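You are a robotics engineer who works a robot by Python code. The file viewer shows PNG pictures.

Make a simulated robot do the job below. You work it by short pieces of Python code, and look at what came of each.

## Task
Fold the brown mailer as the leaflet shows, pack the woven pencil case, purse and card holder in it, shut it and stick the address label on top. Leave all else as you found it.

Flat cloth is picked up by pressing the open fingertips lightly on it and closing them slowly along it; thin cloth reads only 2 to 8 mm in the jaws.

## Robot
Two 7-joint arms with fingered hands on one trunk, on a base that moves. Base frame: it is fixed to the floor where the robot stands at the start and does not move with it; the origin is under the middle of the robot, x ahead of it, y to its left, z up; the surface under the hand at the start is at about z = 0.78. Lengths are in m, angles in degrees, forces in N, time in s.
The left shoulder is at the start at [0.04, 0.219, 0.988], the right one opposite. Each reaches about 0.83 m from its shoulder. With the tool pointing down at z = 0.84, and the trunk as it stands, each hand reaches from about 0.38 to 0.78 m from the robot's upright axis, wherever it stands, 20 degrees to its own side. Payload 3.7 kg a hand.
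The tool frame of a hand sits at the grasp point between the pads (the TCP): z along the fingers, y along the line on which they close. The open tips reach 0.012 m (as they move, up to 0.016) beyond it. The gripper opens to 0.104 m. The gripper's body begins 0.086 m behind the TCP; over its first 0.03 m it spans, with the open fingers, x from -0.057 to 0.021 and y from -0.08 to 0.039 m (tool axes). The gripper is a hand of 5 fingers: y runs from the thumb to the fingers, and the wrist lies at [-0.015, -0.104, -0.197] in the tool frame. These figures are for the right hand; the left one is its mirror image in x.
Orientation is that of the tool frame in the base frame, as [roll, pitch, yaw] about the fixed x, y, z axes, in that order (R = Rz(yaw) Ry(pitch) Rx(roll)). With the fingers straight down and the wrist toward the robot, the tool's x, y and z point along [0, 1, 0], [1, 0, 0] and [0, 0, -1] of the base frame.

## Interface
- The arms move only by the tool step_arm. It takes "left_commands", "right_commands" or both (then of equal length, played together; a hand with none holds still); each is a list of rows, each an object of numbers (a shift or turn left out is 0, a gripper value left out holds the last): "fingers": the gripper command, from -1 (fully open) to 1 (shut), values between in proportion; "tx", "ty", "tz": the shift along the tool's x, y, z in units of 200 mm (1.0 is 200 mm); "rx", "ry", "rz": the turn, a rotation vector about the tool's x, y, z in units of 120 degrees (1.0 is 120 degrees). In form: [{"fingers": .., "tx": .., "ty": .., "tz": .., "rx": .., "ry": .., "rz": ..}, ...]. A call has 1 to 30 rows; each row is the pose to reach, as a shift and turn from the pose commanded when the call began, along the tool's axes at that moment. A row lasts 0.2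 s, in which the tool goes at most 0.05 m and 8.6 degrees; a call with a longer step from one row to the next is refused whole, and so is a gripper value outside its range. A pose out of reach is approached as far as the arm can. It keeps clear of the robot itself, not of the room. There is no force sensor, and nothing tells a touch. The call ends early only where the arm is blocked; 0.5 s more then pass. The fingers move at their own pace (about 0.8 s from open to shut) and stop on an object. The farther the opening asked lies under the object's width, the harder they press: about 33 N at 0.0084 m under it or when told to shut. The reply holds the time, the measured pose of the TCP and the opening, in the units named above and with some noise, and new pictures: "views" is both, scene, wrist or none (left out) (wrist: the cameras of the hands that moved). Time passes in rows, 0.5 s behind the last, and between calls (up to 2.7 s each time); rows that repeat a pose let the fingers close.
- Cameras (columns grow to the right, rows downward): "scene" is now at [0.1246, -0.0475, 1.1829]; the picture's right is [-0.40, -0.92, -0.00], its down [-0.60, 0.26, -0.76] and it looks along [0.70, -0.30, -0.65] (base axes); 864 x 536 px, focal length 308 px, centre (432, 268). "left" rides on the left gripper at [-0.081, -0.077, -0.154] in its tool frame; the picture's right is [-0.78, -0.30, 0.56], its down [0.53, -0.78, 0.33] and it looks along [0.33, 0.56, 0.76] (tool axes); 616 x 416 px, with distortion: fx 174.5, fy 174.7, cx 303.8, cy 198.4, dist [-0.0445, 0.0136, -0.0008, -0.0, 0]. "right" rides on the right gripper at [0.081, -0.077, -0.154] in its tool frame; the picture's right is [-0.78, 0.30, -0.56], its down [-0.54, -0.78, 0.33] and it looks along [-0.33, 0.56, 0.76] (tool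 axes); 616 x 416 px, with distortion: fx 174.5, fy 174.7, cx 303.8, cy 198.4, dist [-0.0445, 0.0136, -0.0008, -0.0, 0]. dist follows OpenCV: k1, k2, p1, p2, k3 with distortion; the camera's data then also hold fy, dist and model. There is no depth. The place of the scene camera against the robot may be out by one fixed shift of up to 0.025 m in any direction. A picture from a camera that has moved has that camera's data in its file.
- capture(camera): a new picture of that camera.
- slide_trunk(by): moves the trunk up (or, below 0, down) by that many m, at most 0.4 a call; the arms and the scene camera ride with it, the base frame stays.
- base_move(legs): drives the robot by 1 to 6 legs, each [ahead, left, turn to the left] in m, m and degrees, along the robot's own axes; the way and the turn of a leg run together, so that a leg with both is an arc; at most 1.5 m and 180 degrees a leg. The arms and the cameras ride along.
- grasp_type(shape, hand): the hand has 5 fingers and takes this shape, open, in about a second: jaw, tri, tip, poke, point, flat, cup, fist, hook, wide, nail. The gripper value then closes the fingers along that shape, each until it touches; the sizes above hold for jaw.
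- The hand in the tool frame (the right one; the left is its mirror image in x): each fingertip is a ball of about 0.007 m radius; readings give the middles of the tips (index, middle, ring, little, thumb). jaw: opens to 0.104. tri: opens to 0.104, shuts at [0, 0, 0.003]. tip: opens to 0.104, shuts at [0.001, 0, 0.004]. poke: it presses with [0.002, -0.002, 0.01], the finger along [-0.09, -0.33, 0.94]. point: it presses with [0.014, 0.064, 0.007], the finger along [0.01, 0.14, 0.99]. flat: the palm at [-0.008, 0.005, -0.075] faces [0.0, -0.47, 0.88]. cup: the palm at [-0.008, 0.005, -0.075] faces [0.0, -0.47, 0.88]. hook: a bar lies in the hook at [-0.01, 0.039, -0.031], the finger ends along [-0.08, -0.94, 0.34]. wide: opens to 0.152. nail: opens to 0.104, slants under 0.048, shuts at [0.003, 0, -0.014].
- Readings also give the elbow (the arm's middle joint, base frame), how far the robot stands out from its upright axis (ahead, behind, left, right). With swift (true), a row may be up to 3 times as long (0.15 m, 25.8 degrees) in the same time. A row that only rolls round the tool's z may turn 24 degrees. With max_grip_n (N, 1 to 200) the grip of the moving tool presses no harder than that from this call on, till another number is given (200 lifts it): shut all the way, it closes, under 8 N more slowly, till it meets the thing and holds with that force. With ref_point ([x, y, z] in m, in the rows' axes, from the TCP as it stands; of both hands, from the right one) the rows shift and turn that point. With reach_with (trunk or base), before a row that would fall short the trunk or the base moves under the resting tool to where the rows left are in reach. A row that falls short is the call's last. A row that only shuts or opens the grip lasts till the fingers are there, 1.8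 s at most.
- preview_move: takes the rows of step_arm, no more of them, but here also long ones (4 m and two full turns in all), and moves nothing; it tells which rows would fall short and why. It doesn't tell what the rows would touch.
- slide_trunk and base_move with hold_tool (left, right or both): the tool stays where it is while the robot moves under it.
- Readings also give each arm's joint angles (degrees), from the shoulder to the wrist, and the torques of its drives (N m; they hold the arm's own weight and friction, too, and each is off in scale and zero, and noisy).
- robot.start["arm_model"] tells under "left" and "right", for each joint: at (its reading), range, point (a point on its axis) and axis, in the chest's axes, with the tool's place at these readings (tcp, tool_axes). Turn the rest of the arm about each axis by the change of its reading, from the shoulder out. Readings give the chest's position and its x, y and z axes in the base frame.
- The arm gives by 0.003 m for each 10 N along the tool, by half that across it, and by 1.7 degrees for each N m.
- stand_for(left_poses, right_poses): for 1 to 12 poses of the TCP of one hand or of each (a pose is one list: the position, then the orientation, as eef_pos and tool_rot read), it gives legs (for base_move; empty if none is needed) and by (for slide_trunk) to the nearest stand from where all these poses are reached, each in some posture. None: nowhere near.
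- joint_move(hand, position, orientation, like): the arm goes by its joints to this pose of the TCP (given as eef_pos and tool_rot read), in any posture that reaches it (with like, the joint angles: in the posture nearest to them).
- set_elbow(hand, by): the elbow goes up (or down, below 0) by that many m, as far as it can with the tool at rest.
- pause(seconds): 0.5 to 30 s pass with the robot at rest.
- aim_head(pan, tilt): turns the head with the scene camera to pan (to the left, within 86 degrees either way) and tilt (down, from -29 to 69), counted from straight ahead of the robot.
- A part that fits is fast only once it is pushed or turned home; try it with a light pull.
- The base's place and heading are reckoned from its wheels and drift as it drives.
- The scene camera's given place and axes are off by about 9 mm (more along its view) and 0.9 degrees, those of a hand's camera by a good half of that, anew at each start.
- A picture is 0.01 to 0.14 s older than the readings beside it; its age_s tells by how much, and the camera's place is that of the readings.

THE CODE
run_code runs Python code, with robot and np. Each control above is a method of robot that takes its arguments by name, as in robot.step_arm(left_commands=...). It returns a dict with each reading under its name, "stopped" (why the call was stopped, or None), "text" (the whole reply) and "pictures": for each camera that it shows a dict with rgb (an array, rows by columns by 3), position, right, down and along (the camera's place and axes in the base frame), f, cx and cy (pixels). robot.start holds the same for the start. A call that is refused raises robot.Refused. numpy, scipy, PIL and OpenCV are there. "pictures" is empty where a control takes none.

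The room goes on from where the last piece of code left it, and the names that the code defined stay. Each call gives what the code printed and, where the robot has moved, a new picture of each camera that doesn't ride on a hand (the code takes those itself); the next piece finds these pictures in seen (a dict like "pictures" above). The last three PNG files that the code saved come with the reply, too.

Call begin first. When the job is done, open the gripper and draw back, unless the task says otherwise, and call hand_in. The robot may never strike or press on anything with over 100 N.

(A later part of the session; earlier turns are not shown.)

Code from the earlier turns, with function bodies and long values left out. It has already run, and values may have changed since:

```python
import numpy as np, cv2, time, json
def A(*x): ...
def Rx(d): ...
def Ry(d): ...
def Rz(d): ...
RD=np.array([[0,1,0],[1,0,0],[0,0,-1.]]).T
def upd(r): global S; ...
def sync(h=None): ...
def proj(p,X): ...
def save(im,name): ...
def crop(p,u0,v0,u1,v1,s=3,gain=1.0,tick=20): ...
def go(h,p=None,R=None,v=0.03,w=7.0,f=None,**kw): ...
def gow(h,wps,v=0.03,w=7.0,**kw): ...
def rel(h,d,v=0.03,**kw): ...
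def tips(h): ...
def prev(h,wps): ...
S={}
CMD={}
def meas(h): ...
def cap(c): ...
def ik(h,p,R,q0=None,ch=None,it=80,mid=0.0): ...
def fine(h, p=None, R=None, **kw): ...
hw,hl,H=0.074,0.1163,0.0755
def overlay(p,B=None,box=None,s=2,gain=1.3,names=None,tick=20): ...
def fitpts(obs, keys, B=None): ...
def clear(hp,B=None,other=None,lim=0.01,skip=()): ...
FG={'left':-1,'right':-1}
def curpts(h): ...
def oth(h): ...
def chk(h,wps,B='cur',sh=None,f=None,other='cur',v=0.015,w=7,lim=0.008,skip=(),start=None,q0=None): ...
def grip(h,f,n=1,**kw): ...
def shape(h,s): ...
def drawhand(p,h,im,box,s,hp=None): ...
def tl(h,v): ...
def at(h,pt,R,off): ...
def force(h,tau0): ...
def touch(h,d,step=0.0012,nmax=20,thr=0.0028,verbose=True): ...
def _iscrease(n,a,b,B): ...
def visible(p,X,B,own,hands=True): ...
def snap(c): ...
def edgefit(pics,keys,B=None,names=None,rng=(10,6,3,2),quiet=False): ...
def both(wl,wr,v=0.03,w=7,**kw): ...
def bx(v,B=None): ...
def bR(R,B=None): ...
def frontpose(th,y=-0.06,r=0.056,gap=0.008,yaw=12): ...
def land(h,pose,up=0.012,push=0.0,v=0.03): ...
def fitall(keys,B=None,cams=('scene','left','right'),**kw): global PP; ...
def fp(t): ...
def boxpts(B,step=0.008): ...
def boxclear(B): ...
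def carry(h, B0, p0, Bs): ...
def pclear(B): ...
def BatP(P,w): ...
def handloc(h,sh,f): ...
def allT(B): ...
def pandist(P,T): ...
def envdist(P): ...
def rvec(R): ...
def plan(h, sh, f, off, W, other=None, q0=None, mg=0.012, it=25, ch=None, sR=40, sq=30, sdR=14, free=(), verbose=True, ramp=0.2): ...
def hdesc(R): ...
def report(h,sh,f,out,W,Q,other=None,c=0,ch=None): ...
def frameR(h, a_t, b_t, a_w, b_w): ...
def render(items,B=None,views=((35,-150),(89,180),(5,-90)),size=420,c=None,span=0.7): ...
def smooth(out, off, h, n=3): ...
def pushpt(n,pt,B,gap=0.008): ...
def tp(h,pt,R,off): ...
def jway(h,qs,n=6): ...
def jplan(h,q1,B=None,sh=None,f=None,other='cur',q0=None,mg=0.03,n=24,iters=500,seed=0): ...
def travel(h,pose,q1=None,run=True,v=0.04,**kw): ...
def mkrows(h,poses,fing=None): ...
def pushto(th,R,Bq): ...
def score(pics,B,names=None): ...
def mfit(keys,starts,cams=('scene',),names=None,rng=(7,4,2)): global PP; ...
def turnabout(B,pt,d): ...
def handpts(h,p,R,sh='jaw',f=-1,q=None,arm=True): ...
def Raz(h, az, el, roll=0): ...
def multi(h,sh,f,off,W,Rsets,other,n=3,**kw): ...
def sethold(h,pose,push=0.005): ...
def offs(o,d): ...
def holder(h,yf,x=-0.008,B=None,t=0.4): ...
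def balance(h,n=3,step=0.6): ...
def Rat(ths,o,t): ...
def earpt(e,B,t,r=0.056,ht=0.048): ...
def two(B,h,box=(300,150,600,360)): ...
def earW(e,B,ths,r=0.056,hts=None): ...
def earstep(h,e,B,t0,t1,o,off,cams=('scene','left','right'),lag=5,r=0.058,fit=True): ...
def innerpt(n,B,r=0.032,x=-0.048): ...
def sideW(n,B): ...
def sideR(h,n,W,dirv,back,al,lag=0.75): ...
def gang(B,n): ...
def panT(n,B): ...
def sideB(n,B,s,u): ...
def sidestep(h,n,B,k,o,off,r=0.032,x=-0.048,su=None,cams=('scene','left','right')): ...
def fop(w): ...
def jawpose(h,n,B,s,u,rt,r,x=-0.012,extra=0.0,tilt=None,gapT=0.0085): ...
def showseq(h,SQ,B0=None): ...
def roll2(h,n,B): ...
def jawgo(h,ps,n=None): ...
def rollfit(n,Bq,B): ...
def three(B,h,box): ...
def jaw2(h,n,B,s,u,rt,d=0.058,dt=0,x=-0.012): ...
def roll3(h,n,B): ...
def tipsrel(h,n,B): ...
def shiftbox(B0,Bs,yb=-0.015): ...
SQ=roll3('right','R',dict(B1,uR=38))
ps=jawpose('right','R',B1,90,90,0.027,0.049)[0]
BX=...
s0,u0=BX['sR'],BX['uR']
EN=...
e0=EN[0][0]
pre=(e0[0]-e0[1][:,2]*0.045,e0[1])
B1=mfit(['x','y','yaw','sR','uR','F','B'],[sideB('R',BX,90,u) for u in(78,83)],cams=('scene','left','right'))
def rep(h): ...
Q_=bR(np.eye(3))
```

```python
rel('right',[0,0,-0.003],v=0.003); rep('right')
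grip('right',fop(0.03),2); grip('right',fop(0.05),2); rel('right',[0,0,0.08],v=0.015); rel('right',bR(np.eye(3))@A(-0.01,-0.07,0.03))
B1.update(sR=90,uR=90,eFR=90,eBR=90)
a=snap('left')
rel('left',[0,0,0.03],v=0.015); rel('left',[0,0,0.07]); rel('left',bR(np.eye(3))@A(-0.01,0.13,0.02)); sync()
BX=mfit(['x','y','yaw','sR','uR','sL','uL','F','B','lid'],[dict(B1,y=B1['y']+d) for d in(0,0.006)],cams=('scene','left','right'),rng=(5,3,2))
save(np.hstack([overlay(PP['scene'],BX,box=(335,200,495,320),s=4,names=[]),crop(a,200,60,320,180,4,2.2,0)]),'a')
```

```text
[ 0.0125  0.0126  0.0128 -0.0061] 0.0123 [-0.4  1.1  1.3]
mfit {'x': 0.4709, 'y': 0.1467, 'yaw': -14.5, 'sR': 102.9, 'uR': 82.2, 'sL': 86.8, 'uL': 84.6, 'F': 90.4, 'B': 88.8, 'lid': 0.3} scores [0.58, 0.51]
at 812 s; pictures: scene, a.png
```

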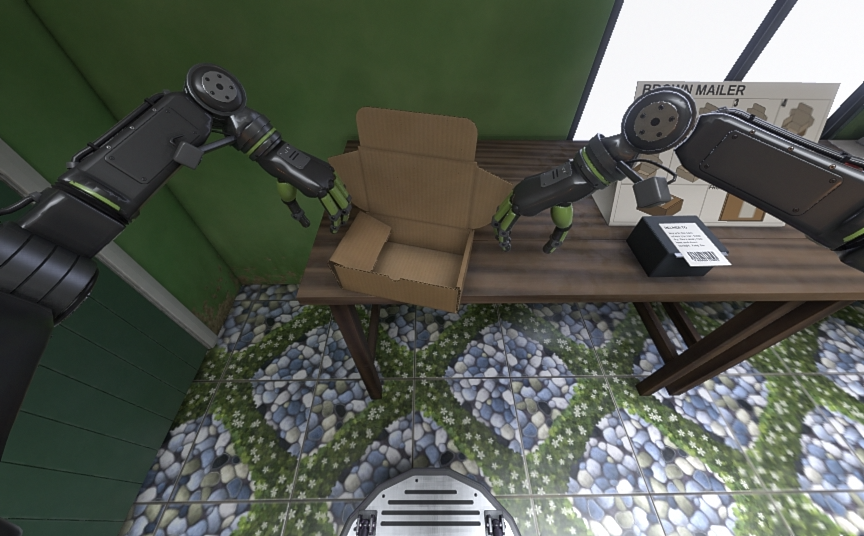

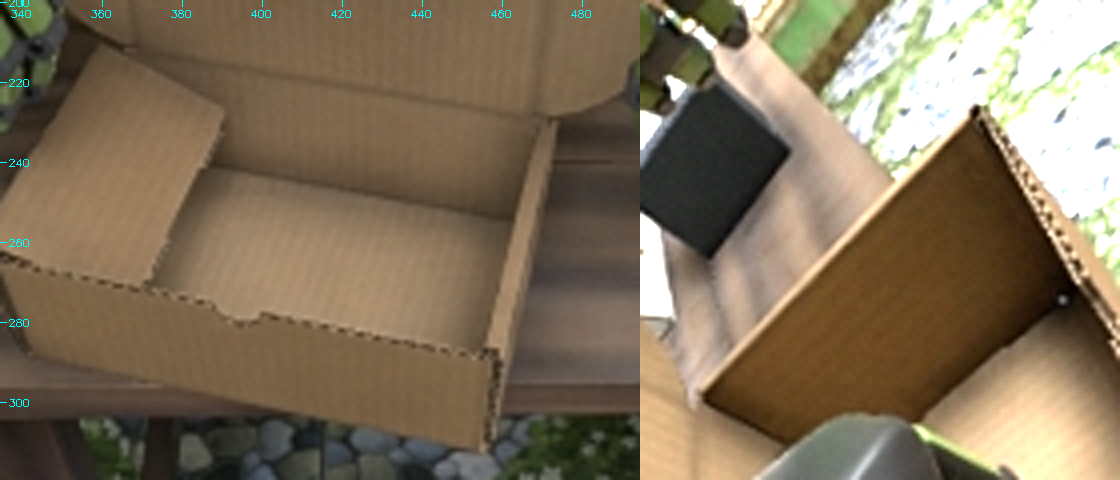

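```python
p=PP['scene']
B1=fitpts([(p,'base',(-hw,-0.1163),456,312.5),(p,'base',(-hw,0.1128),341,287),(p,'base',(hw,-0.108),462,254)],['x','y','yaw'],dict(BX,sR=90,uR=90,F=89,B=88,eFL=95,eBL=95))
BX=mfit(['x','y','yaw','sL','uL','F','B','lid'],[sideB('L',B1,s,u) for s in(74,82) for u in(55,62)],cams=None)
BX=mfit(['sR','uR'],[BX],cams=None,rng=(3,2)); print(score([p],BX))
save(np.hstack([overlay(PP['scene'],BX,box=(320,200,490,320),s=4),overlay(PP['left'],BX,box=(230,90,430,282),s=2.5,gain=1.6)]),'a')
```

```text
{'x': np.float64(0.4793), 'y': np.float64(0.1706), 'yaw': np.float64(-14.114)} [-1.3 -1.3  0.2  1.2  1.4  0.3]
mfit {'x': 0.4766, 'y': 0.167, 'yaw': -14.9, 'sL': 80.0, 'uL': 60.9, 'F': 90.0, 'B': 89.2, 'lid': -1.0} scores [0.83, 0.83, 0.83, 0.83]
mfit {'sR': 89.3, 'uR': 88.7} scores [0.84]
0.8758275012940582
at 812 s; pictures: a.png
```

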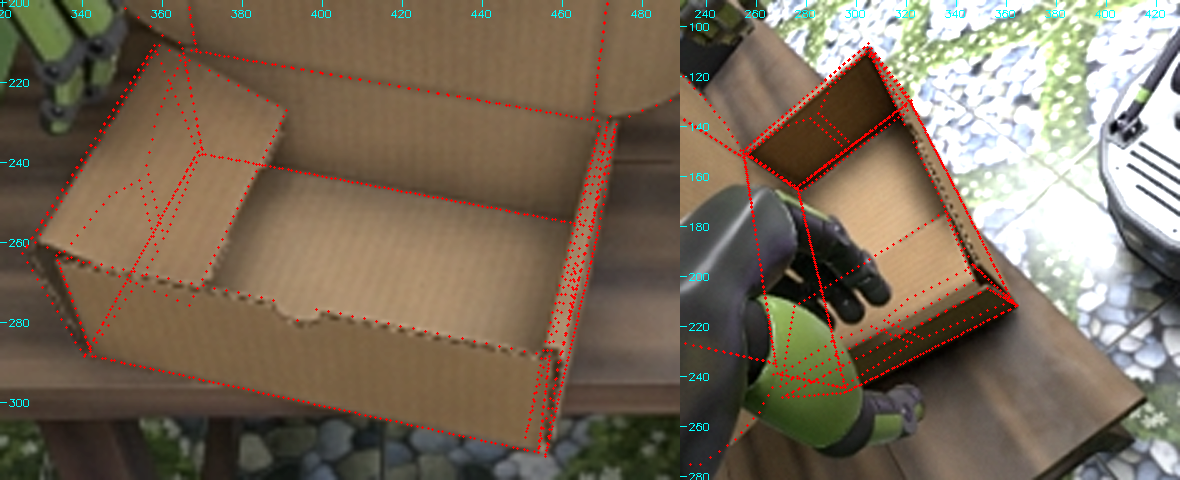

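```python
BX.update(sR=90,uR=90)
hR=holder('right',0.036,x=0.004,t=0.8); sethold('right',hR,push=0.006); print(tips('right')[[0,1,4],2],clear(curpts('right'),BX,lim=0.02))
BX=mfit(['x','y','yaw','sL','uL'],[BX],cams=('scene','left','right'))
def reroll(h,n,B):
    s0,u0=B['s'+n],B['u'+n]
    return [jaw2(h,n,B,s0-5,u0,0.06,dt=6)[:3],jaw2(h,n,B,s0,u0,0.06,dt=3)[:3],jaw2(h,n,B,89,u0,0.056)[:3],jaw2(h,n,B,89,66,0.05)[:3],
    jawpose(h,n,B,89,71,0.040,0.053),jawpose(h,n,B,89,77,0.031,0.055),jawpose(h,n,B,89,81,0.028,0.054)]
EN=reroll('left','L',BX); showseq('left',EN,BX)
grip('left',fop(0.0444),2,max_grip_n=200)
e0=EN[0][0]; pre=(e0[0]-e0[1][:,2]*0.045,e0[1]); go('left',*pre); fine('left'); go('left',*e0[:2],v=0.012)
for i in(1,2,3): jawgo('left',EN[i][0][:2]+(FG['left'],))
for i in (4,5,6):
    jawgo('left',EN[i][0]); upd(robot.pause(seconds=0.5)); rep('left')
Q_=bR(np.eye(3))
rel('left',Q_@A(0,0.003,0.001),v=0.005); grip('left',1,1); rep('left')
rel('left',Q_@A(0,0.004,0.0),v=0.003); upd(robot.pause(seconds=1.0)); rep('left')
```

```text
jplan cost 0.1 worst 0.001
right p [0.4456 0.0752 0.7938] err [ 0.3 -1.3  4.1] deg 1.2 w 0.0971 jaw q [ 69  33 -81  88  89 -52 -28] el [ 0.24 -0.25  1.02]
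[0.7913 0.7894 0.7914] {'table': ('f0', -2), 'base': ('f0', -4), 'eFR': ('f4', 11), 'eBR': ('f4', 17), 'sR': ('f4', 4), 'pR': ('f4', 4), 'iR': ('f4', 11)}
mfit {'x': 0.477, 'y': 0.1664, 'yaw': -14.8, 'sL': 79.8, 'uL': 61.2} scores [0.83]
0 [0.495 0.28  0.85 ] w 0.044 axis az-104 el-40, y [-0.2 -0.9  0.4] m20 q6 -94  sL:f4/5 iL:f0/4
1 [0.493 0.274 0.849] w 0.044 axis az-104 el-48, y [-0.2 -0.9  0.2] m24 q6 -90  sL:f4/0 pL:f4/7 iL:f1/2
2 [0.49  0.263 0.843] w 0.044 axis az-104 el-56, y [-0.3 -1.   0.1] m28 q6 -86  sL:f4/0 iL:f0/-1
3 [0.49  0.263 0.835] w 0.044 axis az-104 el-60, y [-0.3 -1.   0. ] m29 q6 -85  sL:f4/0 iL:f0/-1
4 [0.49  0.265 0.825] w 0.041 axis az-104 el-60, y [-0.3 -1.   0. ] m30 q6 -84  sL:f4/0 iL:f0/-1
5 [0.491 0.268 0.815] w 0.034 axis az-104 el-61, y [-0.3 -1.   0. ] m30 q6 -84  sL:f4/0 iL:f0/0
6 [0.492 0.271 0.812] w 0.027 axis az-104 el-62, y [-0.3 -1.  -0. ] m30 q6 -84  sL:f4/0 iL:f1/0
[ 0.0271  0.028   0.0275 -0.0288] 0.0402 [ 1.2  1.2 -0.7]
[ 0.0174  0.0188  0.015  -0.0182] 0.0224 [1.8 0.6 0.1]
[ 0.0212  0.0199  0.0204 -0.0219] 0.0261 [-0.2  0.7  0.5]
[ 0.015   0.0171  0.016  -0.0042] 0.0177 [ 1.3  2.6 -2.7]
[ 0.0141  0.0138  0.0138 -0.0044] 0.0125 [ 0.8  0.3 -0.6]
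at 839 s; pictures: scene
```

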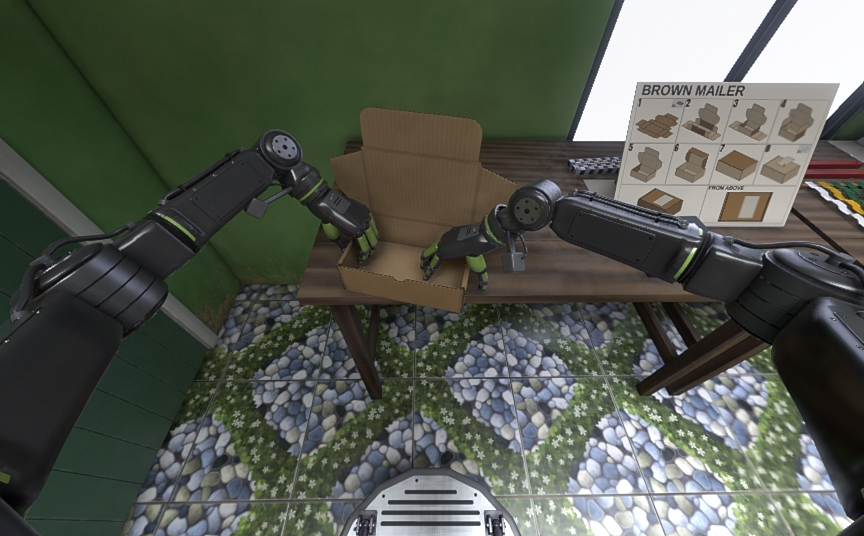

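```python
rel('left',[0,0,-0.003],v=0.003); rep('left')
grip('left',fop(0.03),2); grip('left',fop(0.06),2); rep('left')
BX.update(sL=90,uL=90,eFL=90,eBL=90)
BX=mfit(['x','y','yaw','F','B'],[dict(BX,y=BX['y']+d) for d in(0,-0.006)],cams=('scene','left','right'),rng=(5,3,2))
for h in('left','right'): print(h,clear(handpts(h,*meas(h),'jaw',FG[h]),BX,lim=0.015,skip=('table','base')))
rel('left',[0,0,0.08],v=0.015); rel('left',bR(np.eye(3))@A(-0.02,0.07,0.03))
a=snap('right')
rel('right',[0,0,0.01],v=0.005); rel('right',bR(np.eye(3))@A(0,-0.008,0.0)); rel('right',[0,0,0.09],v=0.015); rel('right',bR(np.eye(3))@A(-0.02,-0.12,0.02)); sync()
BX=mfit(['x','y','yaw','sR','uR','sL','uL','F','B','lid'],[BX],cams=('scene','left','right'),rng=(4,3,2))
save(np.hstack([overlay(PP['scene'],BX,box=(325,200,485,320),s=4,names=[]),crop(a,290,50,410,170,4,2.2,0)]),'a')
```

```text
[ 0.014   0.0138  0.0142 -0.0046] 0.0124 [1.1 2.  1.9]
[ 0.0382  0.037   0.038  -0.0384] 0.061 [1.  2.2 1.6]
mfit {'x': 0.4762, 'y': 0.1619, 'yaw': -13.8, 'F': 89.8, 'B': 89.4} scores [0.77, 0.77]
left {}
right {'eFR': ('f4', 8), 'eBR': ('f4', 15), 'sR': ('f4', 1), 'pR': ('f4', 1), 'iR': ('f4', 8)}
mfit {'x': 0.4759, 'y': 0.1607, 'yaw': -13.9, 'sR': 89.5, 'uR': 88.6, 'sL': 84.6, 'uL': 69.0, 'F': 89.5, 'B': 89.4, 'lid': -1.7} scores [0.85]
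at 853 s; pictures: scene, a.png
```

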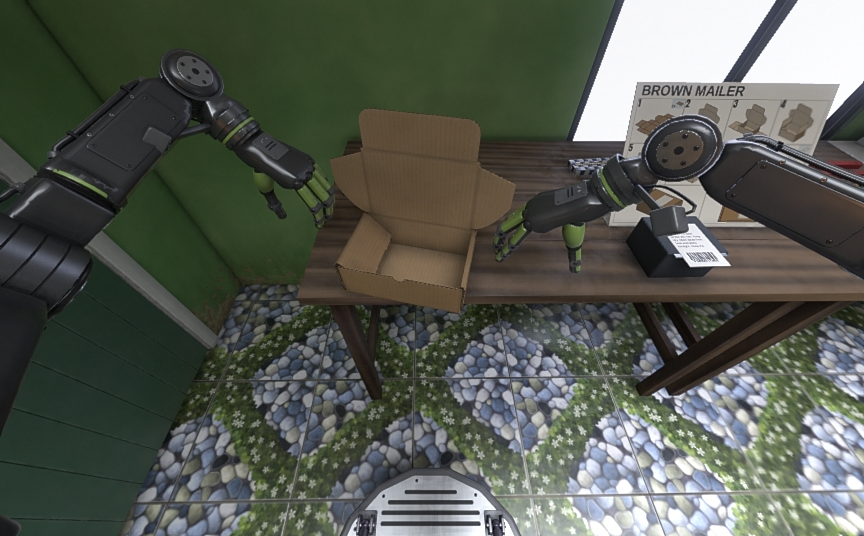

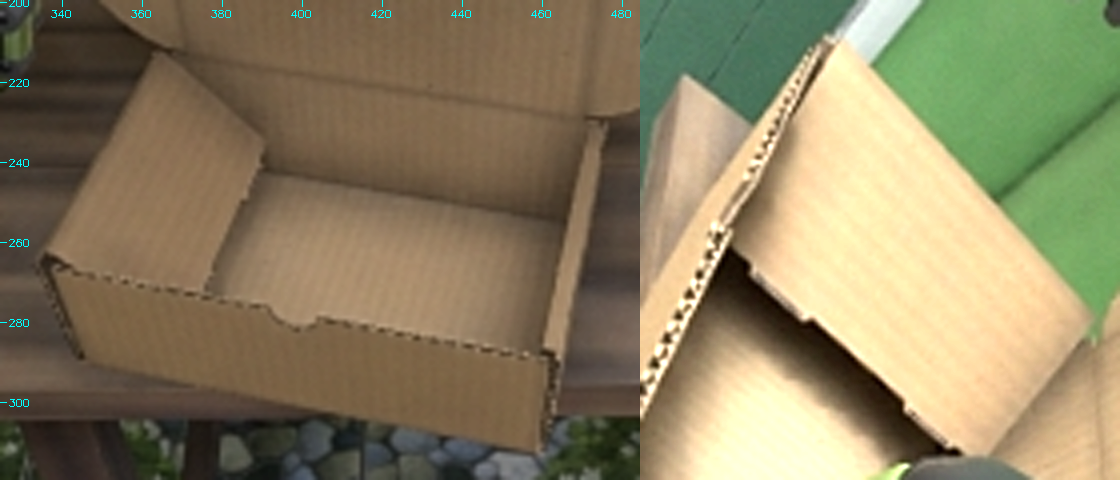

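```python
shape('right','poke'); FG['right']=1; grip('right',1,2); pk=A(S['right_fingertips'][0]); print(pk)
R=bR(Rz(55)@RD@Rx(0)); ps=tp('right',bx([-0.01,-(hl-0.0055),0.876]),R,pk)
chk('right',[offs(ps,[0,0,0.03]),ps]); go('right',*offs(ps,[0,0,0.03])); fine('right',*ps)
a0=cap('left'); s0=cap('scene')
tau0=A(S['right_joint torques'])
for z in np.arange(0.873,0.857,-0.0015):
    go('right',*tp('right',bx([-0.01,-(hl-0.0055),z]),R,pk)); print('%.4f'%z,'tip %.4f'%tips('right')[0,2],'F %.1f'%force('right',tau0)[2],end=' | ')
    if tips('right')[0,2]-z>0.005: break
a1=cap('left'); rel('right',[0,0,0.03],v=0.01); a2=cap('left')
uv=proj(a0,bx([-0.06,-hl,0.85]))[0].astype(int)
save(np.hstack([crop(a,uv[0]-30,uv[1]-25,uv[0]+30,uv[1]+45,7,1.6,0) for a in(a0,a1,a2)]),'a')
```

```text
[0.0026 0.0011 0.0027]
r [0.441 0.053 0.909] m35  
r [0.441 0.053 0.879] m36  
0.8730 tip 0.8735 F 0.6 | 0.8715 tip 0.8728 F 0.3 | 0.8700 tip 0.8711 F -0.1 | 0.8685 tip 0.8682 F 1.7 | 0.8670 tip 0.8682 F 0.2 | 0.8655 tip 0.8673 F 3.2 | 0.8640 tip 0.8656 F 5.1 | 0.8625 tip 0.8658 F 6.0 | 0.8610 tip 0.8658 F 5.3 | 0.8595 tip 0.8657 F 7.6 |
at 864 s; pictures: scene, a.png
```

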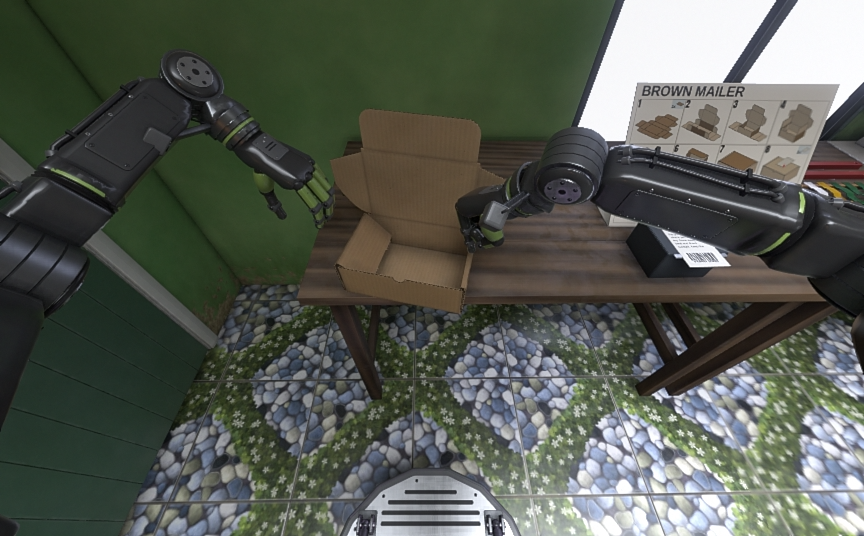

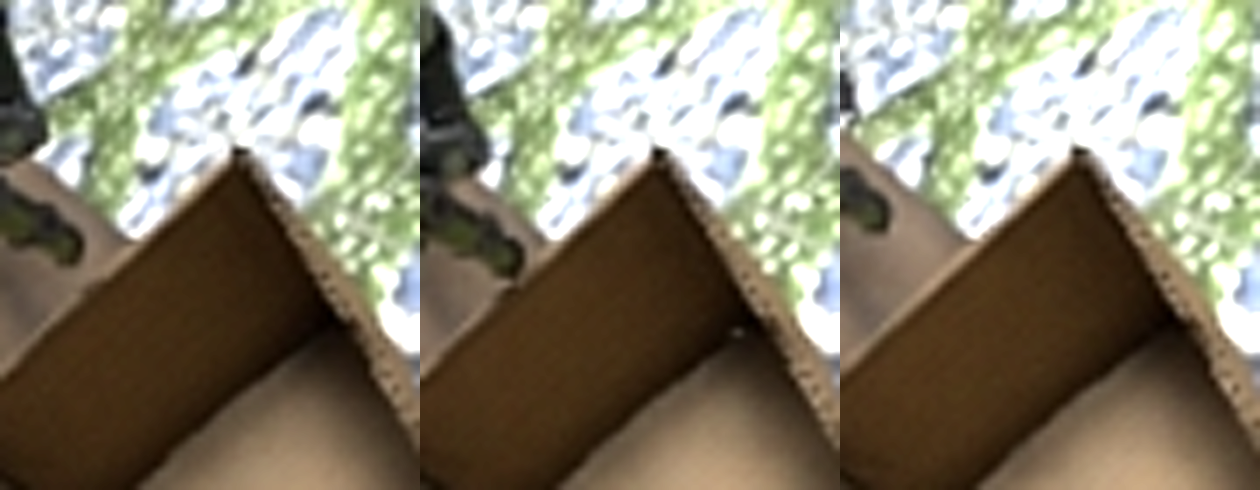

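```python
rel('right',[-0.01,-0.02,0.04]); shape('right','point'); FG['right']=1; grip('right',1,3); pnt=A(S['right_fingertips'][0]); print(pnt)
BX=mfit(['x','y','yaw','sL','uL'],[BX],cams=('scene','left','right'),rng=(4,3,2)); BX.update(sR=90,uR=90)
Bl=sideB('L',BX,90,90); pp=jawpose('left','L',Bl,90,90,0.028,0.048,x=-0.004,tilt=None)[0]
Rp=bR(Rz(-90)@RD); pinchL=(bx([-0.004,hl-0.001,0.812]),Rp); HPL=handpts('left',*pinchL,'jaw',fop(0.01),ik('left',*pinchL)[0])
Wp=[dict(p=bx([-0.052,hl-0.006,z]),B=Bl,touch=('pL','iL','sL','eFL')) for z in(0.8665,0.8665)]
oP,QP=multi('right','point',1,pnt,Wp,[[bR(Raz('right',a,e,r))]*2 for a,e,r in((70,-55,0),(45,-55,0),(70,-45,-20),(50,-65,20))],HPL,mg=0.016)
print(oP[0][1][:,2])
```

```text
[0.0127 0.0584 0.0033]
mfit {'x': 0.4767, 'y': 0.1602, 'yaw': -13.4, 'sL': 84.3, 'uL': 67.8} scores [0.87]
costs [np.float64(0.0), np.float64(0.0), np.float64(0.3), np.float64(0.7)]
cost 0.0
[0.409 0.238 0.863] axis az31 el-55, y [0.8 0.5 0.1] q [ 66  10 -78 103  32 -76  56]  sL:f0/6 pL:f0/6 other:f2/palm/24
[0.409 0.238 0.863] axis az31 el-55, y [0.8 0.5 0.1] q [ 66  10 -78 103  32 -76  56]  sL:f0/6 pL:f0/6 other:f2/palm/24
[ 0.1053  0.0648 -0.9923]
at 867 s; pictures: scene
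```

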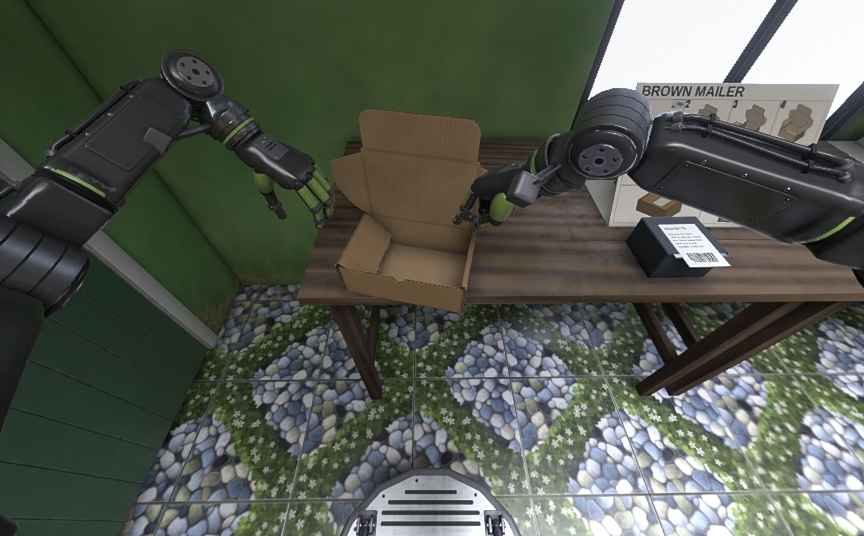

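```python
s0,u0=BX['sL'],BX['uL']; kw=dict(x=-0.004)
EN=[jaw2('left','L',BX,s0-5,u0,0.052,dt=8,**kw)[:3],jaw2('left','L',BX,s0,u0,0.048,dt=2,**kw)[:3],jawpose('left','L',BX,88,72,0.040,0.053,**kw),jawpose('left','L',BX,89,77,0.032,0.054,**kw),jawpose('left','L',BX,89,81,0.029,0.053,**kw)]
showseq('left',EN,BX)
grip('left',fop(0.0444),2)
e0=EN[0][0]; pre=(e0[0]-e0[1][:,2]*0.05,e0[1]); go('left',*pre); fine('left'); go('left',*e0[:2],v=0.012)
jawgo('left',EN[1][0][:2]+(FG['left'],))
for i in (2,3,4):
    jawgo('left',EN[i][0]); upd(robot.pause(seconds=0.5)); rep('left')
Q_=bR(np.eye(3))
rel('left',Q_@A(0,0.004,0.001),v=0.005); grip('left',1,1); rep('left')
upd(robot.pause(seconds=1.0)); rep('left')
B1=mfit(['x','y','yaw','roll'],[dict(Bl,y=Bl['y']+d) for d in(0,-0.005,-0.01)],cams=('scene','left','right'),rng=(5,3,2))
```

```text
0 [0.497 0.265 0.84 ] w 0.044 axis az-103 el-49, y [-0.2 -0.9  0.2] m27 q6 -87  sL:f4/4 iL:f0/5
1 [0.496 0.259 0.834] w 0.044 axis az-103 el-56, y [-0.2 -1.   0.1] m29 q6 -85  sL:f4/0 iL:f0/1
2 [0.496 0.258 0.824] w 0.040 axis az-103 el-61, y [-0.2 -1.   0. ] m31 q6 -83  eFL:f4/5 eBL:f4/7 sL:f4/0 iL:f0/-1
3 [0.496 0.26  0.816] w 0.033 axis az-103 el-61, y [-0.2 -1.   0. ] m31 q6 -83  eFL:f4/4 eBL:f4/7 sL:f4/0 iL:f1/0
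4 [0.497 0.264 0.813] w 0.026 axis az-103 el-62, y [-0.2 -1.  -0. ] m31 q6 -83  eFL:f4/4 eBL:f4/6 sL:f4/0 iL:f1/0
[ 0.0214  0.0224  0.0186 -0.0206] 0.0292 [-1.2 -0.1  1. ]
[ 0.0235  0.0237  0.0242 -0.0258] 0.0343 [-0.9 -1.5  0.9]
[ 0.016   0.0157  0.017  -0.0148] 0.0183 [-1.3 -0.2  0.6]
[ 0.012   0.0116  0.0131 -0.0062] 0.0118 [ 0.5 -0.6  1.6]
[ 0.0124  0.0116  0.01   -0.0055] 0.0108 [ 0.5 -0.6  1.7]
mfit {'x': 0.4841, 'y': 0.1509, 'yaw': -9.0, 'roll': 0.4} scores [0.84, 0.82, 0.72]
at 880 s; pictures: scene
```

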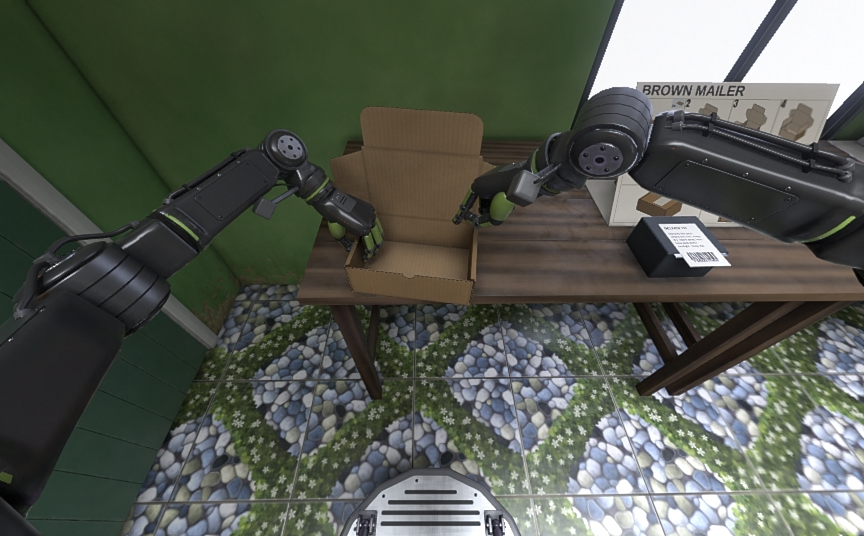

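```python
BX=dict(B1,roll=0); pnt=A(S['right_fingertips'][0]); Rr=Rz(4.5)@oP[0][1]
def sp(z): return tp('right',bx([-0.052,hl-0.0062,z]),Rr,pnt)
chk('right',[offs(sp(0.90),[0,-0.04,0.01]),sp(0.885),sp(0.868)])
gow('right',[offs(sp(0.90),[0,-0.04,0.01])]); fine('right',*sp(0.882),v=0.015); print(tips('right')[0],bx([-0.052,hl-0.0062,0.88]))
tau0=A(S['right_joint torques'])
for z in np.arange(0.877,0.855,-0.002):
    go('right',*sp(z)); print('%.4f'%z,'tip %.4f'%tips('right')[0,2],'F %.1f'%force('right',tau0)[2],end=' | ')
    if tips('right')[0,2]-z>0.0075: break
print(); print(tips('right')[0],S['right_fingertips'][0]); a=cap('right'); b=cap('left')
save(np.hstack([crop(a,230,110,370,250,4,1.6,0),crop(b,290,150,430,290,4,1.6,0)]),'a')
```

```text
r [0.41  0.183 0.906] m31  other:f0/palm/18
r [0.41  0.223 0.881] m34  other:f0/palm/13
r [0.41  0.223 0.864] m37  other:f0/palm/21 sL:f0/8 pL:f0/8
[0.4505 0.2672 0.8813] [0.45   0.2678 0.88  ]
0.8770 tip 0.8777 F 0.2 | 0.8750 tip 0.8742 F 0.5 | 0.8730 tip 0.8733 F -0.6 | 0.8710 tip 0.8706 F 0.1 | 0.8690 tip 0.8687 F -0.1 | 0.8670 tip 0.8675 F 0.1 | 0.8650 tip 0.8650 F 0.7 | 0.8630 tip 0.8678 F -0.0 | 0.8610 tip 0.8654 F 2.5 | 0.8590 tip 0.8663 F 4.4 | 0.8570 tip 0.8655 F 5.7 | 
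[0.4557 0.2723 0.8655] [0.0142, 0.0653, -0.0003]
at 891 s; pictures: scene, a.png
```

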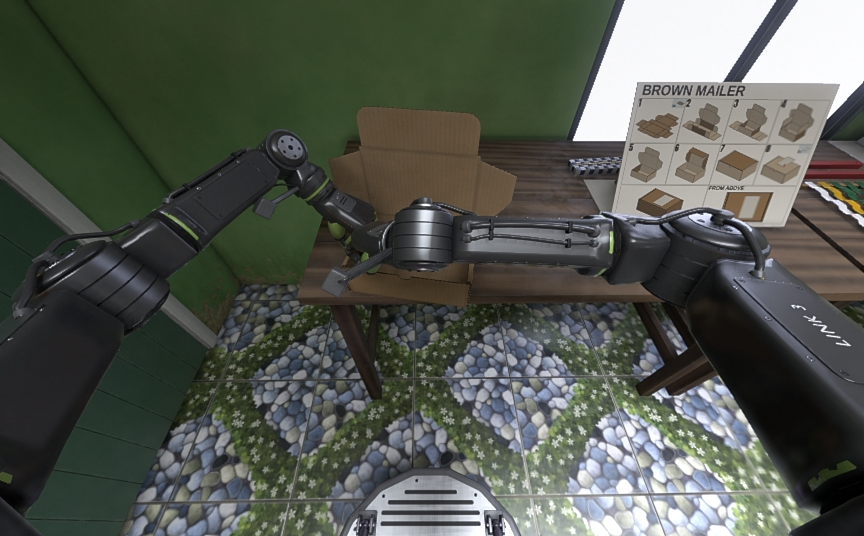

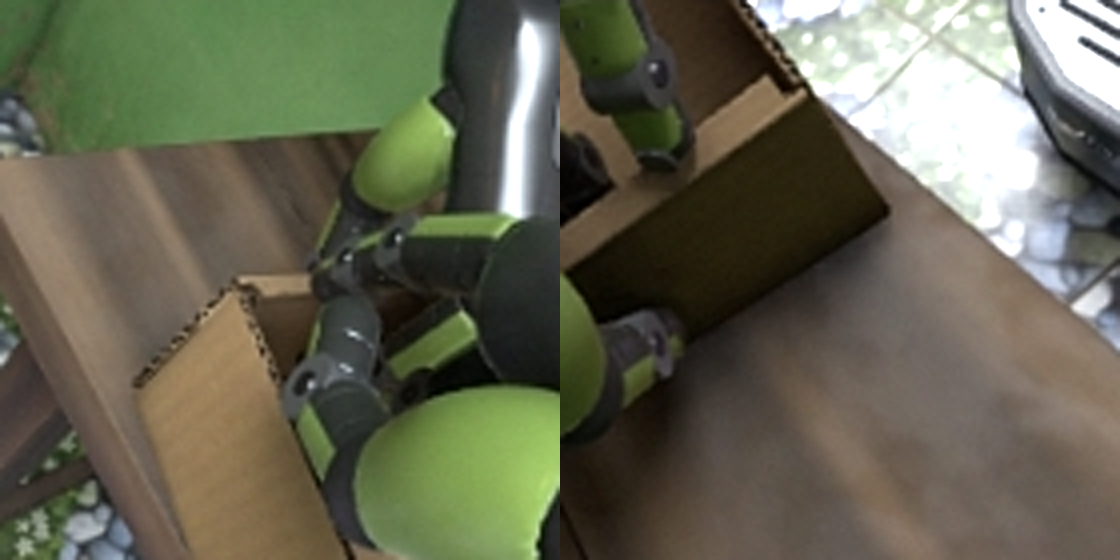

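```python
Q_=bR(np.eye(3)); rel('right',Q_@A(0,-0.004,-0.003),v=0.003); print(tips('right')[0],force('right',tau0))
grip('left',1,3,max_grip_n=5); rep('left'); print(tips('right')[0])
for w in(0.012,0.016,0.02,0.03):
    grip('left',fop(w),2); rep('left')
print(tips('right')[0])
rel('right',Q_@A(0,0,-0.002),v=0.003); print(tips('right')[0],force('right',tau0))
rel('right',[0,0,0.03],v=0.01); rel('right',Q_@A(0,-0.08,0.02))
grip('left',fop(0.06),2,max_grip_n=200); a=cap('right'); b=cap('left')
save(np.hstack([crop(a,180,70,360,210,4,1.8,0),crop(b,270,150,410,290,4,1.6,0)]),'a')
```

```text
[0.455  0.2676 0.865 ] [1.0183 2.2877 8.5859]
[ 0.011   0.0116  0.0134 -0.0108] 0.0118 [-0.3 -0.2 -0.2]
[0.4543 0.2665 0.8641]
[ 0.0112  0.0116  0.0117 -0.0109] 0.0124 [-0.1 -0.8  0.4]
[ 0.0163  0.0136  0.0129 -0.0144] 0.0169 [-0.1 -0.9  0.2]
[ 0.0169  0.0173  0.0171 -0.0179] 0.0193 [-0.  -0.7  0.3]
[ 0.0224  0.0223  0.022  -0.0219] 0.0291 [-0.1 -0.8  0.3]
[0.451  0.2652 0.8635]
[0.4519 0.2659 0.864 ] [2.0478 2.9649 9.9233]
at 901 s; pictures: scene, a.png
```

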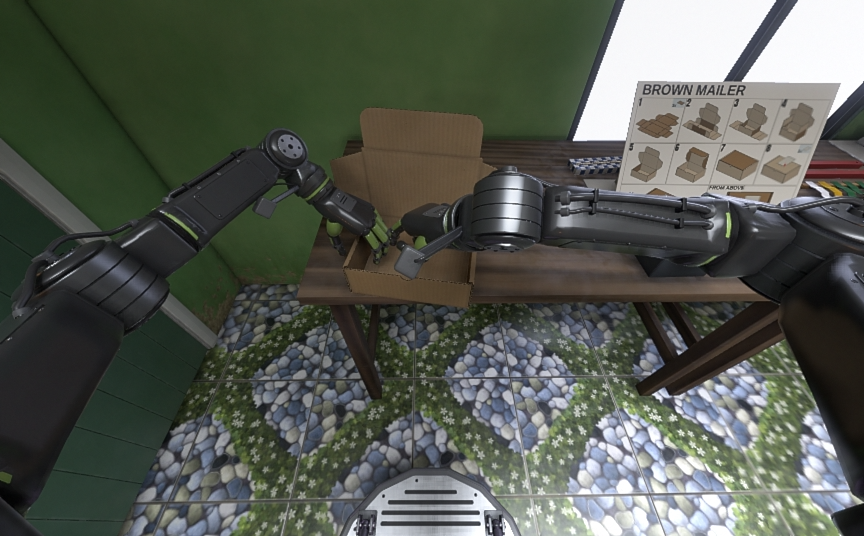

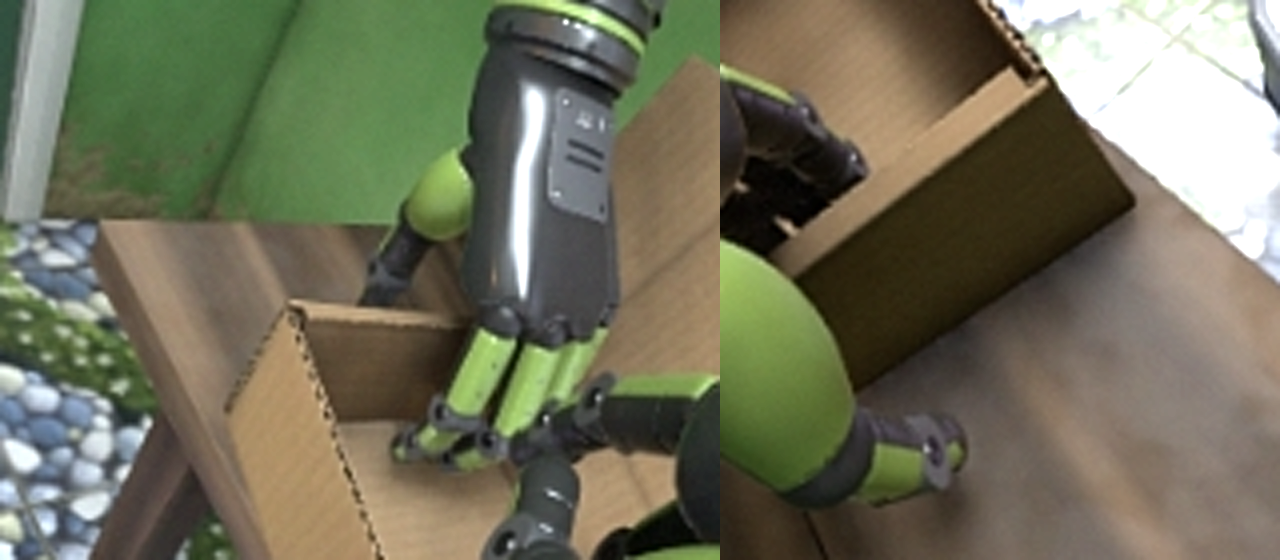

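```python
rel('right',[-0.02,-0.17,0.03]); rel('left',[0,0,0.08],v=0.015); rel('left',bR(np.eye(3))@A(-0.03,0.10,0.03)); sync()
BX=mfit(['x','y','yaw','sR','uR','sL','uL','F','B','lid','T','lL','lR'],[turnabout(BX,[0,0.1,0],d) for d in(0,-2)],cams=('scene','left','right'),rng=(4,3,2))
save(overlay(PP['scene'],BX,box=(320,95,540,320),s=3,names=[]),'a')
BX.update(sR=90,uR=90,sL=90,uL=90)
def lidpinch(h,B,y):
    t,R=panT('T',B); Rr=bR(Rz(5 if h=='right' else -5)@RD,B); return (t+R@A(0.2935+0.012,y,0),Rr)
lpL=lidpinch('left',BX,0.03); q=ik('left',*lpL,[100,40,-80,90,70,-90,60],mid=0.2)[0]; HPL=handpts('left',*lpL,'jaw',1,q); print(lpL[0],q,clear(HPL,BX,lim=0.01))
fth=[0,25,50,75,100,115,128]
def flappt(n,B,t,r=0.052,ht=0.09): return pushpt('l'+n,(hw+H+ht,(1 if n=='L' else -1)*(0.105+r)),dict(B,**{'l'+n:t}))
def flapW(n,B): return [dict(p=flappt(n,B,t),B=dict(B,**{'l'+n:t}),touch=('l'+n,)) for t in fth]
grip('right',1,3); pnt=A(S['right_fingertips'][0]); print(pnt)
pnt=A(0.0138,0.063,0.0)
oR,QR=multi('right','point',1,pnt,flapW('R',BX),[[bR(Raz('right',a+da*k/6,e,r)) for k in range(7)] for a,da,e,r in((70,-30,-55,0),(60,-50,-20,70),(40,-40,-10,90))],HPL)
```

```text
mfit {'x': 0.4791, 'y': 0.1526, 'yaw': -10.0, 'sR': 89.5, 'uR': 89.4, 'sL': 89.8, 'uL': 89.1, 'F': 89.7, 'B': 87.3, 'lid': 0.3, 'T': 5.8, 'lL': 3.6, 'lR': 2.9} scores [0.89, 0.87]
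[0.5658 0.1678 1.0125] [ 96.0854  20.5839 -81.5773  75.6284  68.2945 -73.7595  42.5178] {'lid': ('f0', 2), 'T': ('f0', -2)}
[0.0144 0.0615 0.0003]
costs [np.float64(7.7), np.float64(9.8), np.float64(39.0)]
cost 7.7
[ 0.509 -0.074  0.947] axis az75 el-62, y [ 0.7  0.8 -0.1] q [ 81  43 -69  72 103 -74 -19]  lR:f0/0
[ 0.485 -0.068  0.945] axis az61 el-60, y [0.7 0.7 0. ] q [ 79  50 -70  88  97 -66 -11]  lR:f0/0
[ 0.465 -0.052  0.945] axis az54 el-59, y [0.7 0.7 0. ] q [ 78  53 -70  98  91 -62  -1]  lR:f0/-1
[ 0.453 -0.03   0.944] axis az47 el-58, y [0.7 0.7 0.1] q [ 78  53 -71 106  82 -60  10]  lR:f0/-2
[ 0.45  -0.005  0.943] axis az42 el-56, y [0.8 0.6 0.1] q [ 78  51 -72 110  74 -60  19]  lR:f0/-2
[0.452 0.009 0.942] axis az37 el-55, y [0.8 0.6 0.1] q [ 78  49 -73 111  68 -60  26]  lR:f0/-2
[0.458 0.02  0.941] axis az34 el-54, y [0.8 0.6 0.1] q [ 79  47 -74 111  64 -61  30]  lR:f0/-2
at 908 s; pictures: scene, a.png
```

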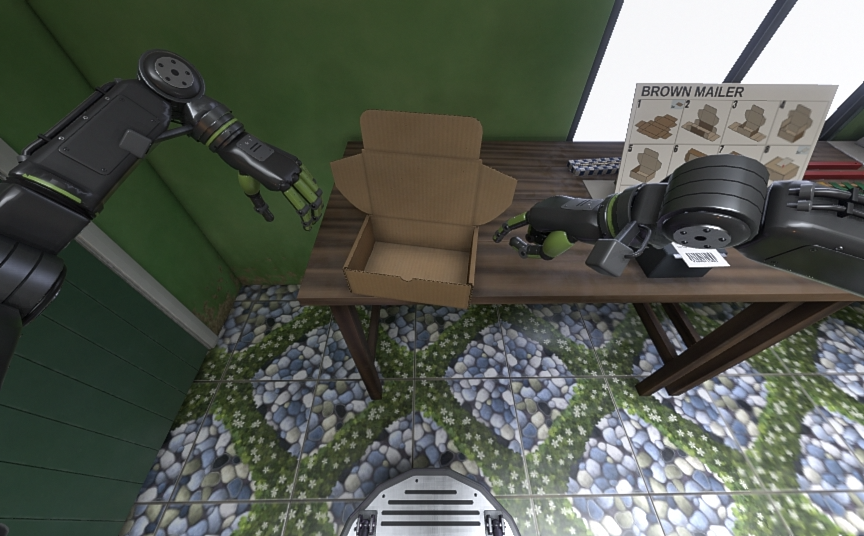

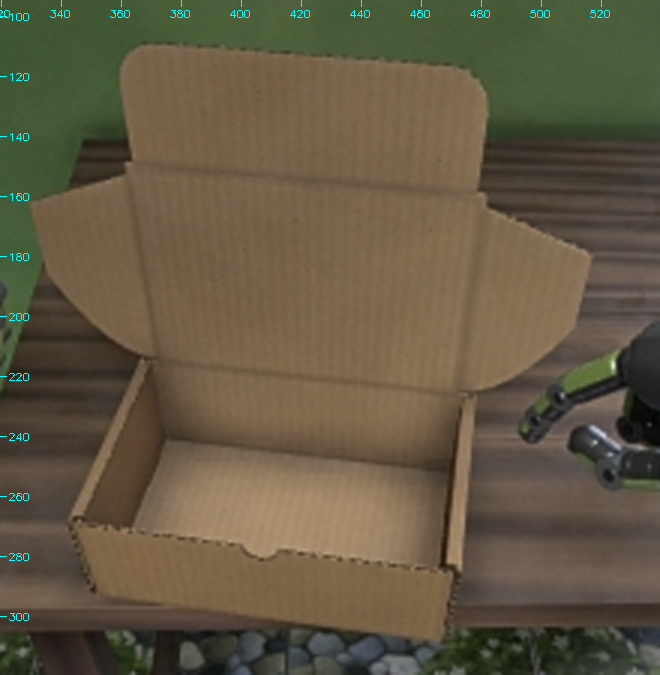

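```python
def shiftbox(h,B0,Bs,keys=('x','y','yaw','F','B','lid')):
    s=1 if h=='right' else -1; yb=-0.018*s
    pin=(bx([-hw-0.001,yb,0.822],B0),bR(Rz(6*s)@RD,B0))
    if S[h+'_shape']!='jaw': shape(h,'jaw')
    grip(h,fop(0.04),2); travel(h,(pin[0]+A(-0.005,0,0.06),pin[1])); go(h,*pin,v=0.015); grip(h,0.6); grip(h,1,2,max_grip_n=15)
    B1=mfit(['x','y','yaw'],[turnabout(B0,[-hw,yb,0],d) for d in(-4,0,4)],cams=('scene',h))
    gow(h,carry(h,B1,CMD[h],[dict(B,z=B1['z']) for B in Bs]),v=0.012,w=3)
    B1=mfit(['x','y','yaw'],[turnabout(Bs[-1],[-hw,yb,0],d*s) for d in(-8,-4,0,4,8,15)],cams=('scene',h))
    grip(h,0.6,max_grip_n=200); grip(h,fop(0.04),2); rel(h,[-0.005,0,0.06],v=0.02)
    return mfit(list(keys),[turnabout(B1,[-hw,yb,0],d) for d in(-3,0,3)],cams=('scene','left','right'),rng=(5,3,2))
BX.update(T=2,lL=0,lR=0)
go('right',[0.42,-0.12,0.95],Raz('right',55,-58))
BX=shiftbox('left',BX,[dict(BX,x=0.50,y=0.145,yaw=-4),dict(BX,x=0.51,y=0.135,yaw=0)],keys=('x','y','yaw','F','B','lid','T'))
```

```text
jplan cost 4.2 worst -0.001
mfit {'x': 0.476, 'y': 0.1526, 'yaw': -9.3} scores [0.92, 0.91, 0.91]
mfit {'x': 0.5122, 'y': 0.1373, 'yaw': 2.8} scores [0.88, 0.88, 0.88, 0.88]
mfit {'x': 0.5126, 'y': 0.1376, 'yaw': 2.4, 'F': 88.8, 'B': 88.4, 'lid': -0.1, 'T': 3.8} scores [0.83, 0.83, 0.83]
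at 926 s; pictures: scene
```

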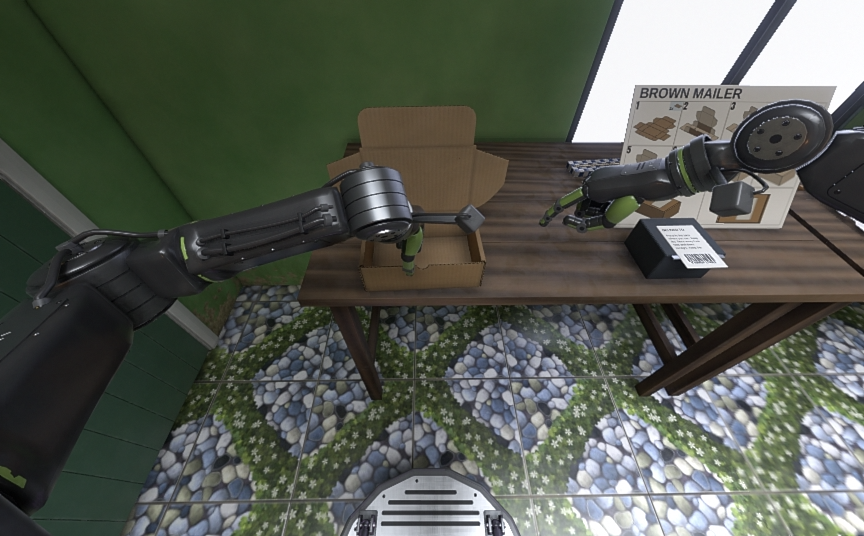

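```python
def lidpinch(h,B,y):
    t,R=panT('T',B); Rr=bR(Rz(7.5 if h=='right' else -7.5)@RD,B); return (t+R@A(0.2935+0.013,y,0),Rr)
lpL=lidpinch('left',BX,0.025)
wp=[(A(0.45,0.17,1.00),lpL[1]),(A(0.47,0.165,1.105),lpL[1]),(lpL[0]+A(0,0,0.09),lpL[1])]
chk('left',wp+[lpL],lim=0.012); print(prev('left',wp+[lpL]).split('\n')[0])
gow('left',wp); fine('left'); go('left',*lpL,v=0.015); grip('left',0.7); grip('left',1,2,max_grip_n=25); rep('left')
BX=mfit(['x','y','yaw','B','lid','T'],[BX],cams=('scene','left','right'),rng=(5,3,2))
HPL=curpts('left')
oR,QR=multi('right','point',1,pnt,flapW('R',BX),[[bR(Rz(10)@o[1]) for o in oR]],HPL)
```

```text
l [0.45 0.17 1.  ] m30  
l [0.47  0.165 1.105] m31  
l [0.591 0.166 1.104] m32  
l [0.591 0.166 1.014] m35  
every row is in reach
[ 0.0049  0.0036  0.0018 -0.0073] 0.0001 [-1.3  1.5 -1.5]
mfit {'x': 0.5081, 'y': 0.139, 'yaw': 0.0, 'B': 89.9, 'lid': -1.6, 'T': -0.1} scores [0.83]
costs [np.float64(6.3)]
cost 6.3
[ 0.563 -0.075  0.949] axis az79 el-63, y [ 0.6  0.8 -0.1] q [ 87  29 -74  46 107 -79 -31]  lR:f0/1
[ 0.542 -0.074  0.951] axis az80 el-64, y [ 0.6  0.8 -0.1] q [ 87  34 -75  55 106 -79 -27]  lR:f0/0
[ 0.521 -0.063  0.951] axis az75 el-64, y [ 0.6  0.8 -0.1] q [ 86  39 -76  68 104 -74 -20]  lR:f0/-1
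[ 0.507 -0.044  0.949] axis az68 el-63, y [ 0.6  0.8 -0.1] q [ 85  42 -76  78 101 -69 -14]  lR:f0/-2
[ 0.502 -0.022  0.948] axis az63 el-62, y [ 0.6  0.8 -0. ] q [ 85  42 -76  83  98 -65  -9]  lR:f0/-2
[ 0.504 -0.008  0.946] axis az59 el-60, y [0.6 0.8 0. ] q [ 84  42 -77  86  95 -62  -7]  lR:f0/-2
[0.509 0.003 0.945] axis az57 el-59, y [0.6 0.8 0. ] q [ 84  41 -77  86  93 -60  -6]  lR:f0/-2
at 936 s; pictures: scene
```

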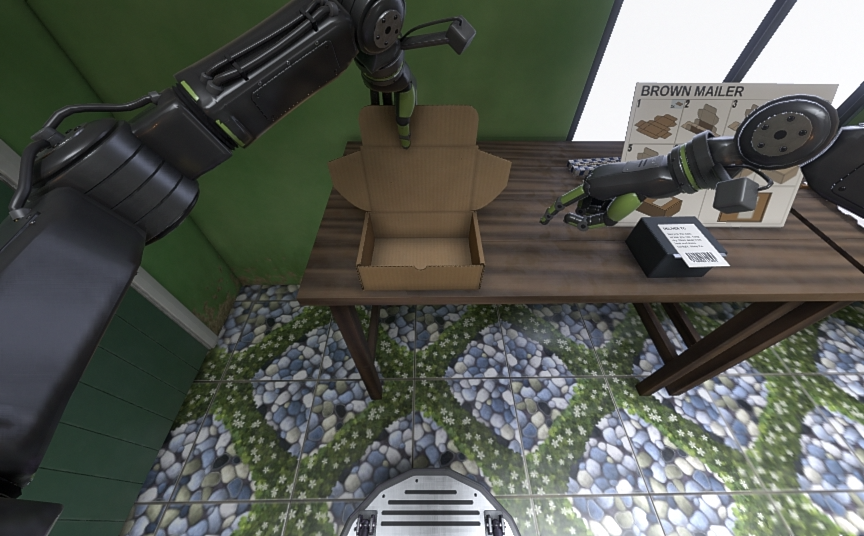

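```python
def flapstep(h,n,B,t0,t1,o,off,lag=4,fit=True):
    k=max(1,int(abs(t1-t0)/12))
    gow(h,[tp(h,flappt(n,B,t),Rat(fth,o,t),off) for t in np.linspace(t0,t1,k+1)[1:]],v=0.012)
    if fit: return mfit(['x','y','yaw','lid','T','l'+n],[dict(turnabout(B,[hw,0,0],dy),**{'l'+n:t1-lag+d}) for d,dy in((0,0),(-12,0),(-20,3 if n=='L' else -3),(8,0))],cams=('scene','left','right'))
Q_=bR(np.eye(3))
ap=[offs(oR[0],Q_@A(-0.04,-0.06,0.0)),offs(oR[0],Q_@A(0.012,-0.045,0.0)),offs(oR[0],Q_@A(0.012,0,0))]
chk('right',ap); gow('right',ap[:2]); fine('right'); go('right',*ap[2],v=0.012)
B1=BX
for a,b in((-12,25),(25,50),(50,75),(75,100)):
    B1=flapstep('right','R',B1,a,b,oR,pnt)
    if B1['lR']<b-22: print('stuck'); break
save(np.hstack([overlay(PP['scene'],B1,box=(320,90,560,310),s=2),overlay(PP['right'],B1,box=(130,60,480,353),s=1.5)]),'a')
```

```text
r [ 0.523 -0.135  0.949] m31  
r [ 0.575 -0.12   0.949] m28  
r [ 0.575 -0.075  0.949] m28  lR:f4/1
mfit {'x': 0.5032, 'y': 0.1479, 'yaw': -4.2, 'lid': -2.9, 'T': 1.4, 'lR': 6.9} scores [0.84, 0.84, 0.79, 0.79]
mfit {'x': 0.5001, 'y': 0.1605, 'yaw': -10.9, 'lid': -2.4, 'T': 2.6, 'lR': 11.1} scores [0.8, 0.79, 0.79, 0.79]
stuck
at 943 s; pictures: scene, a.png
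```

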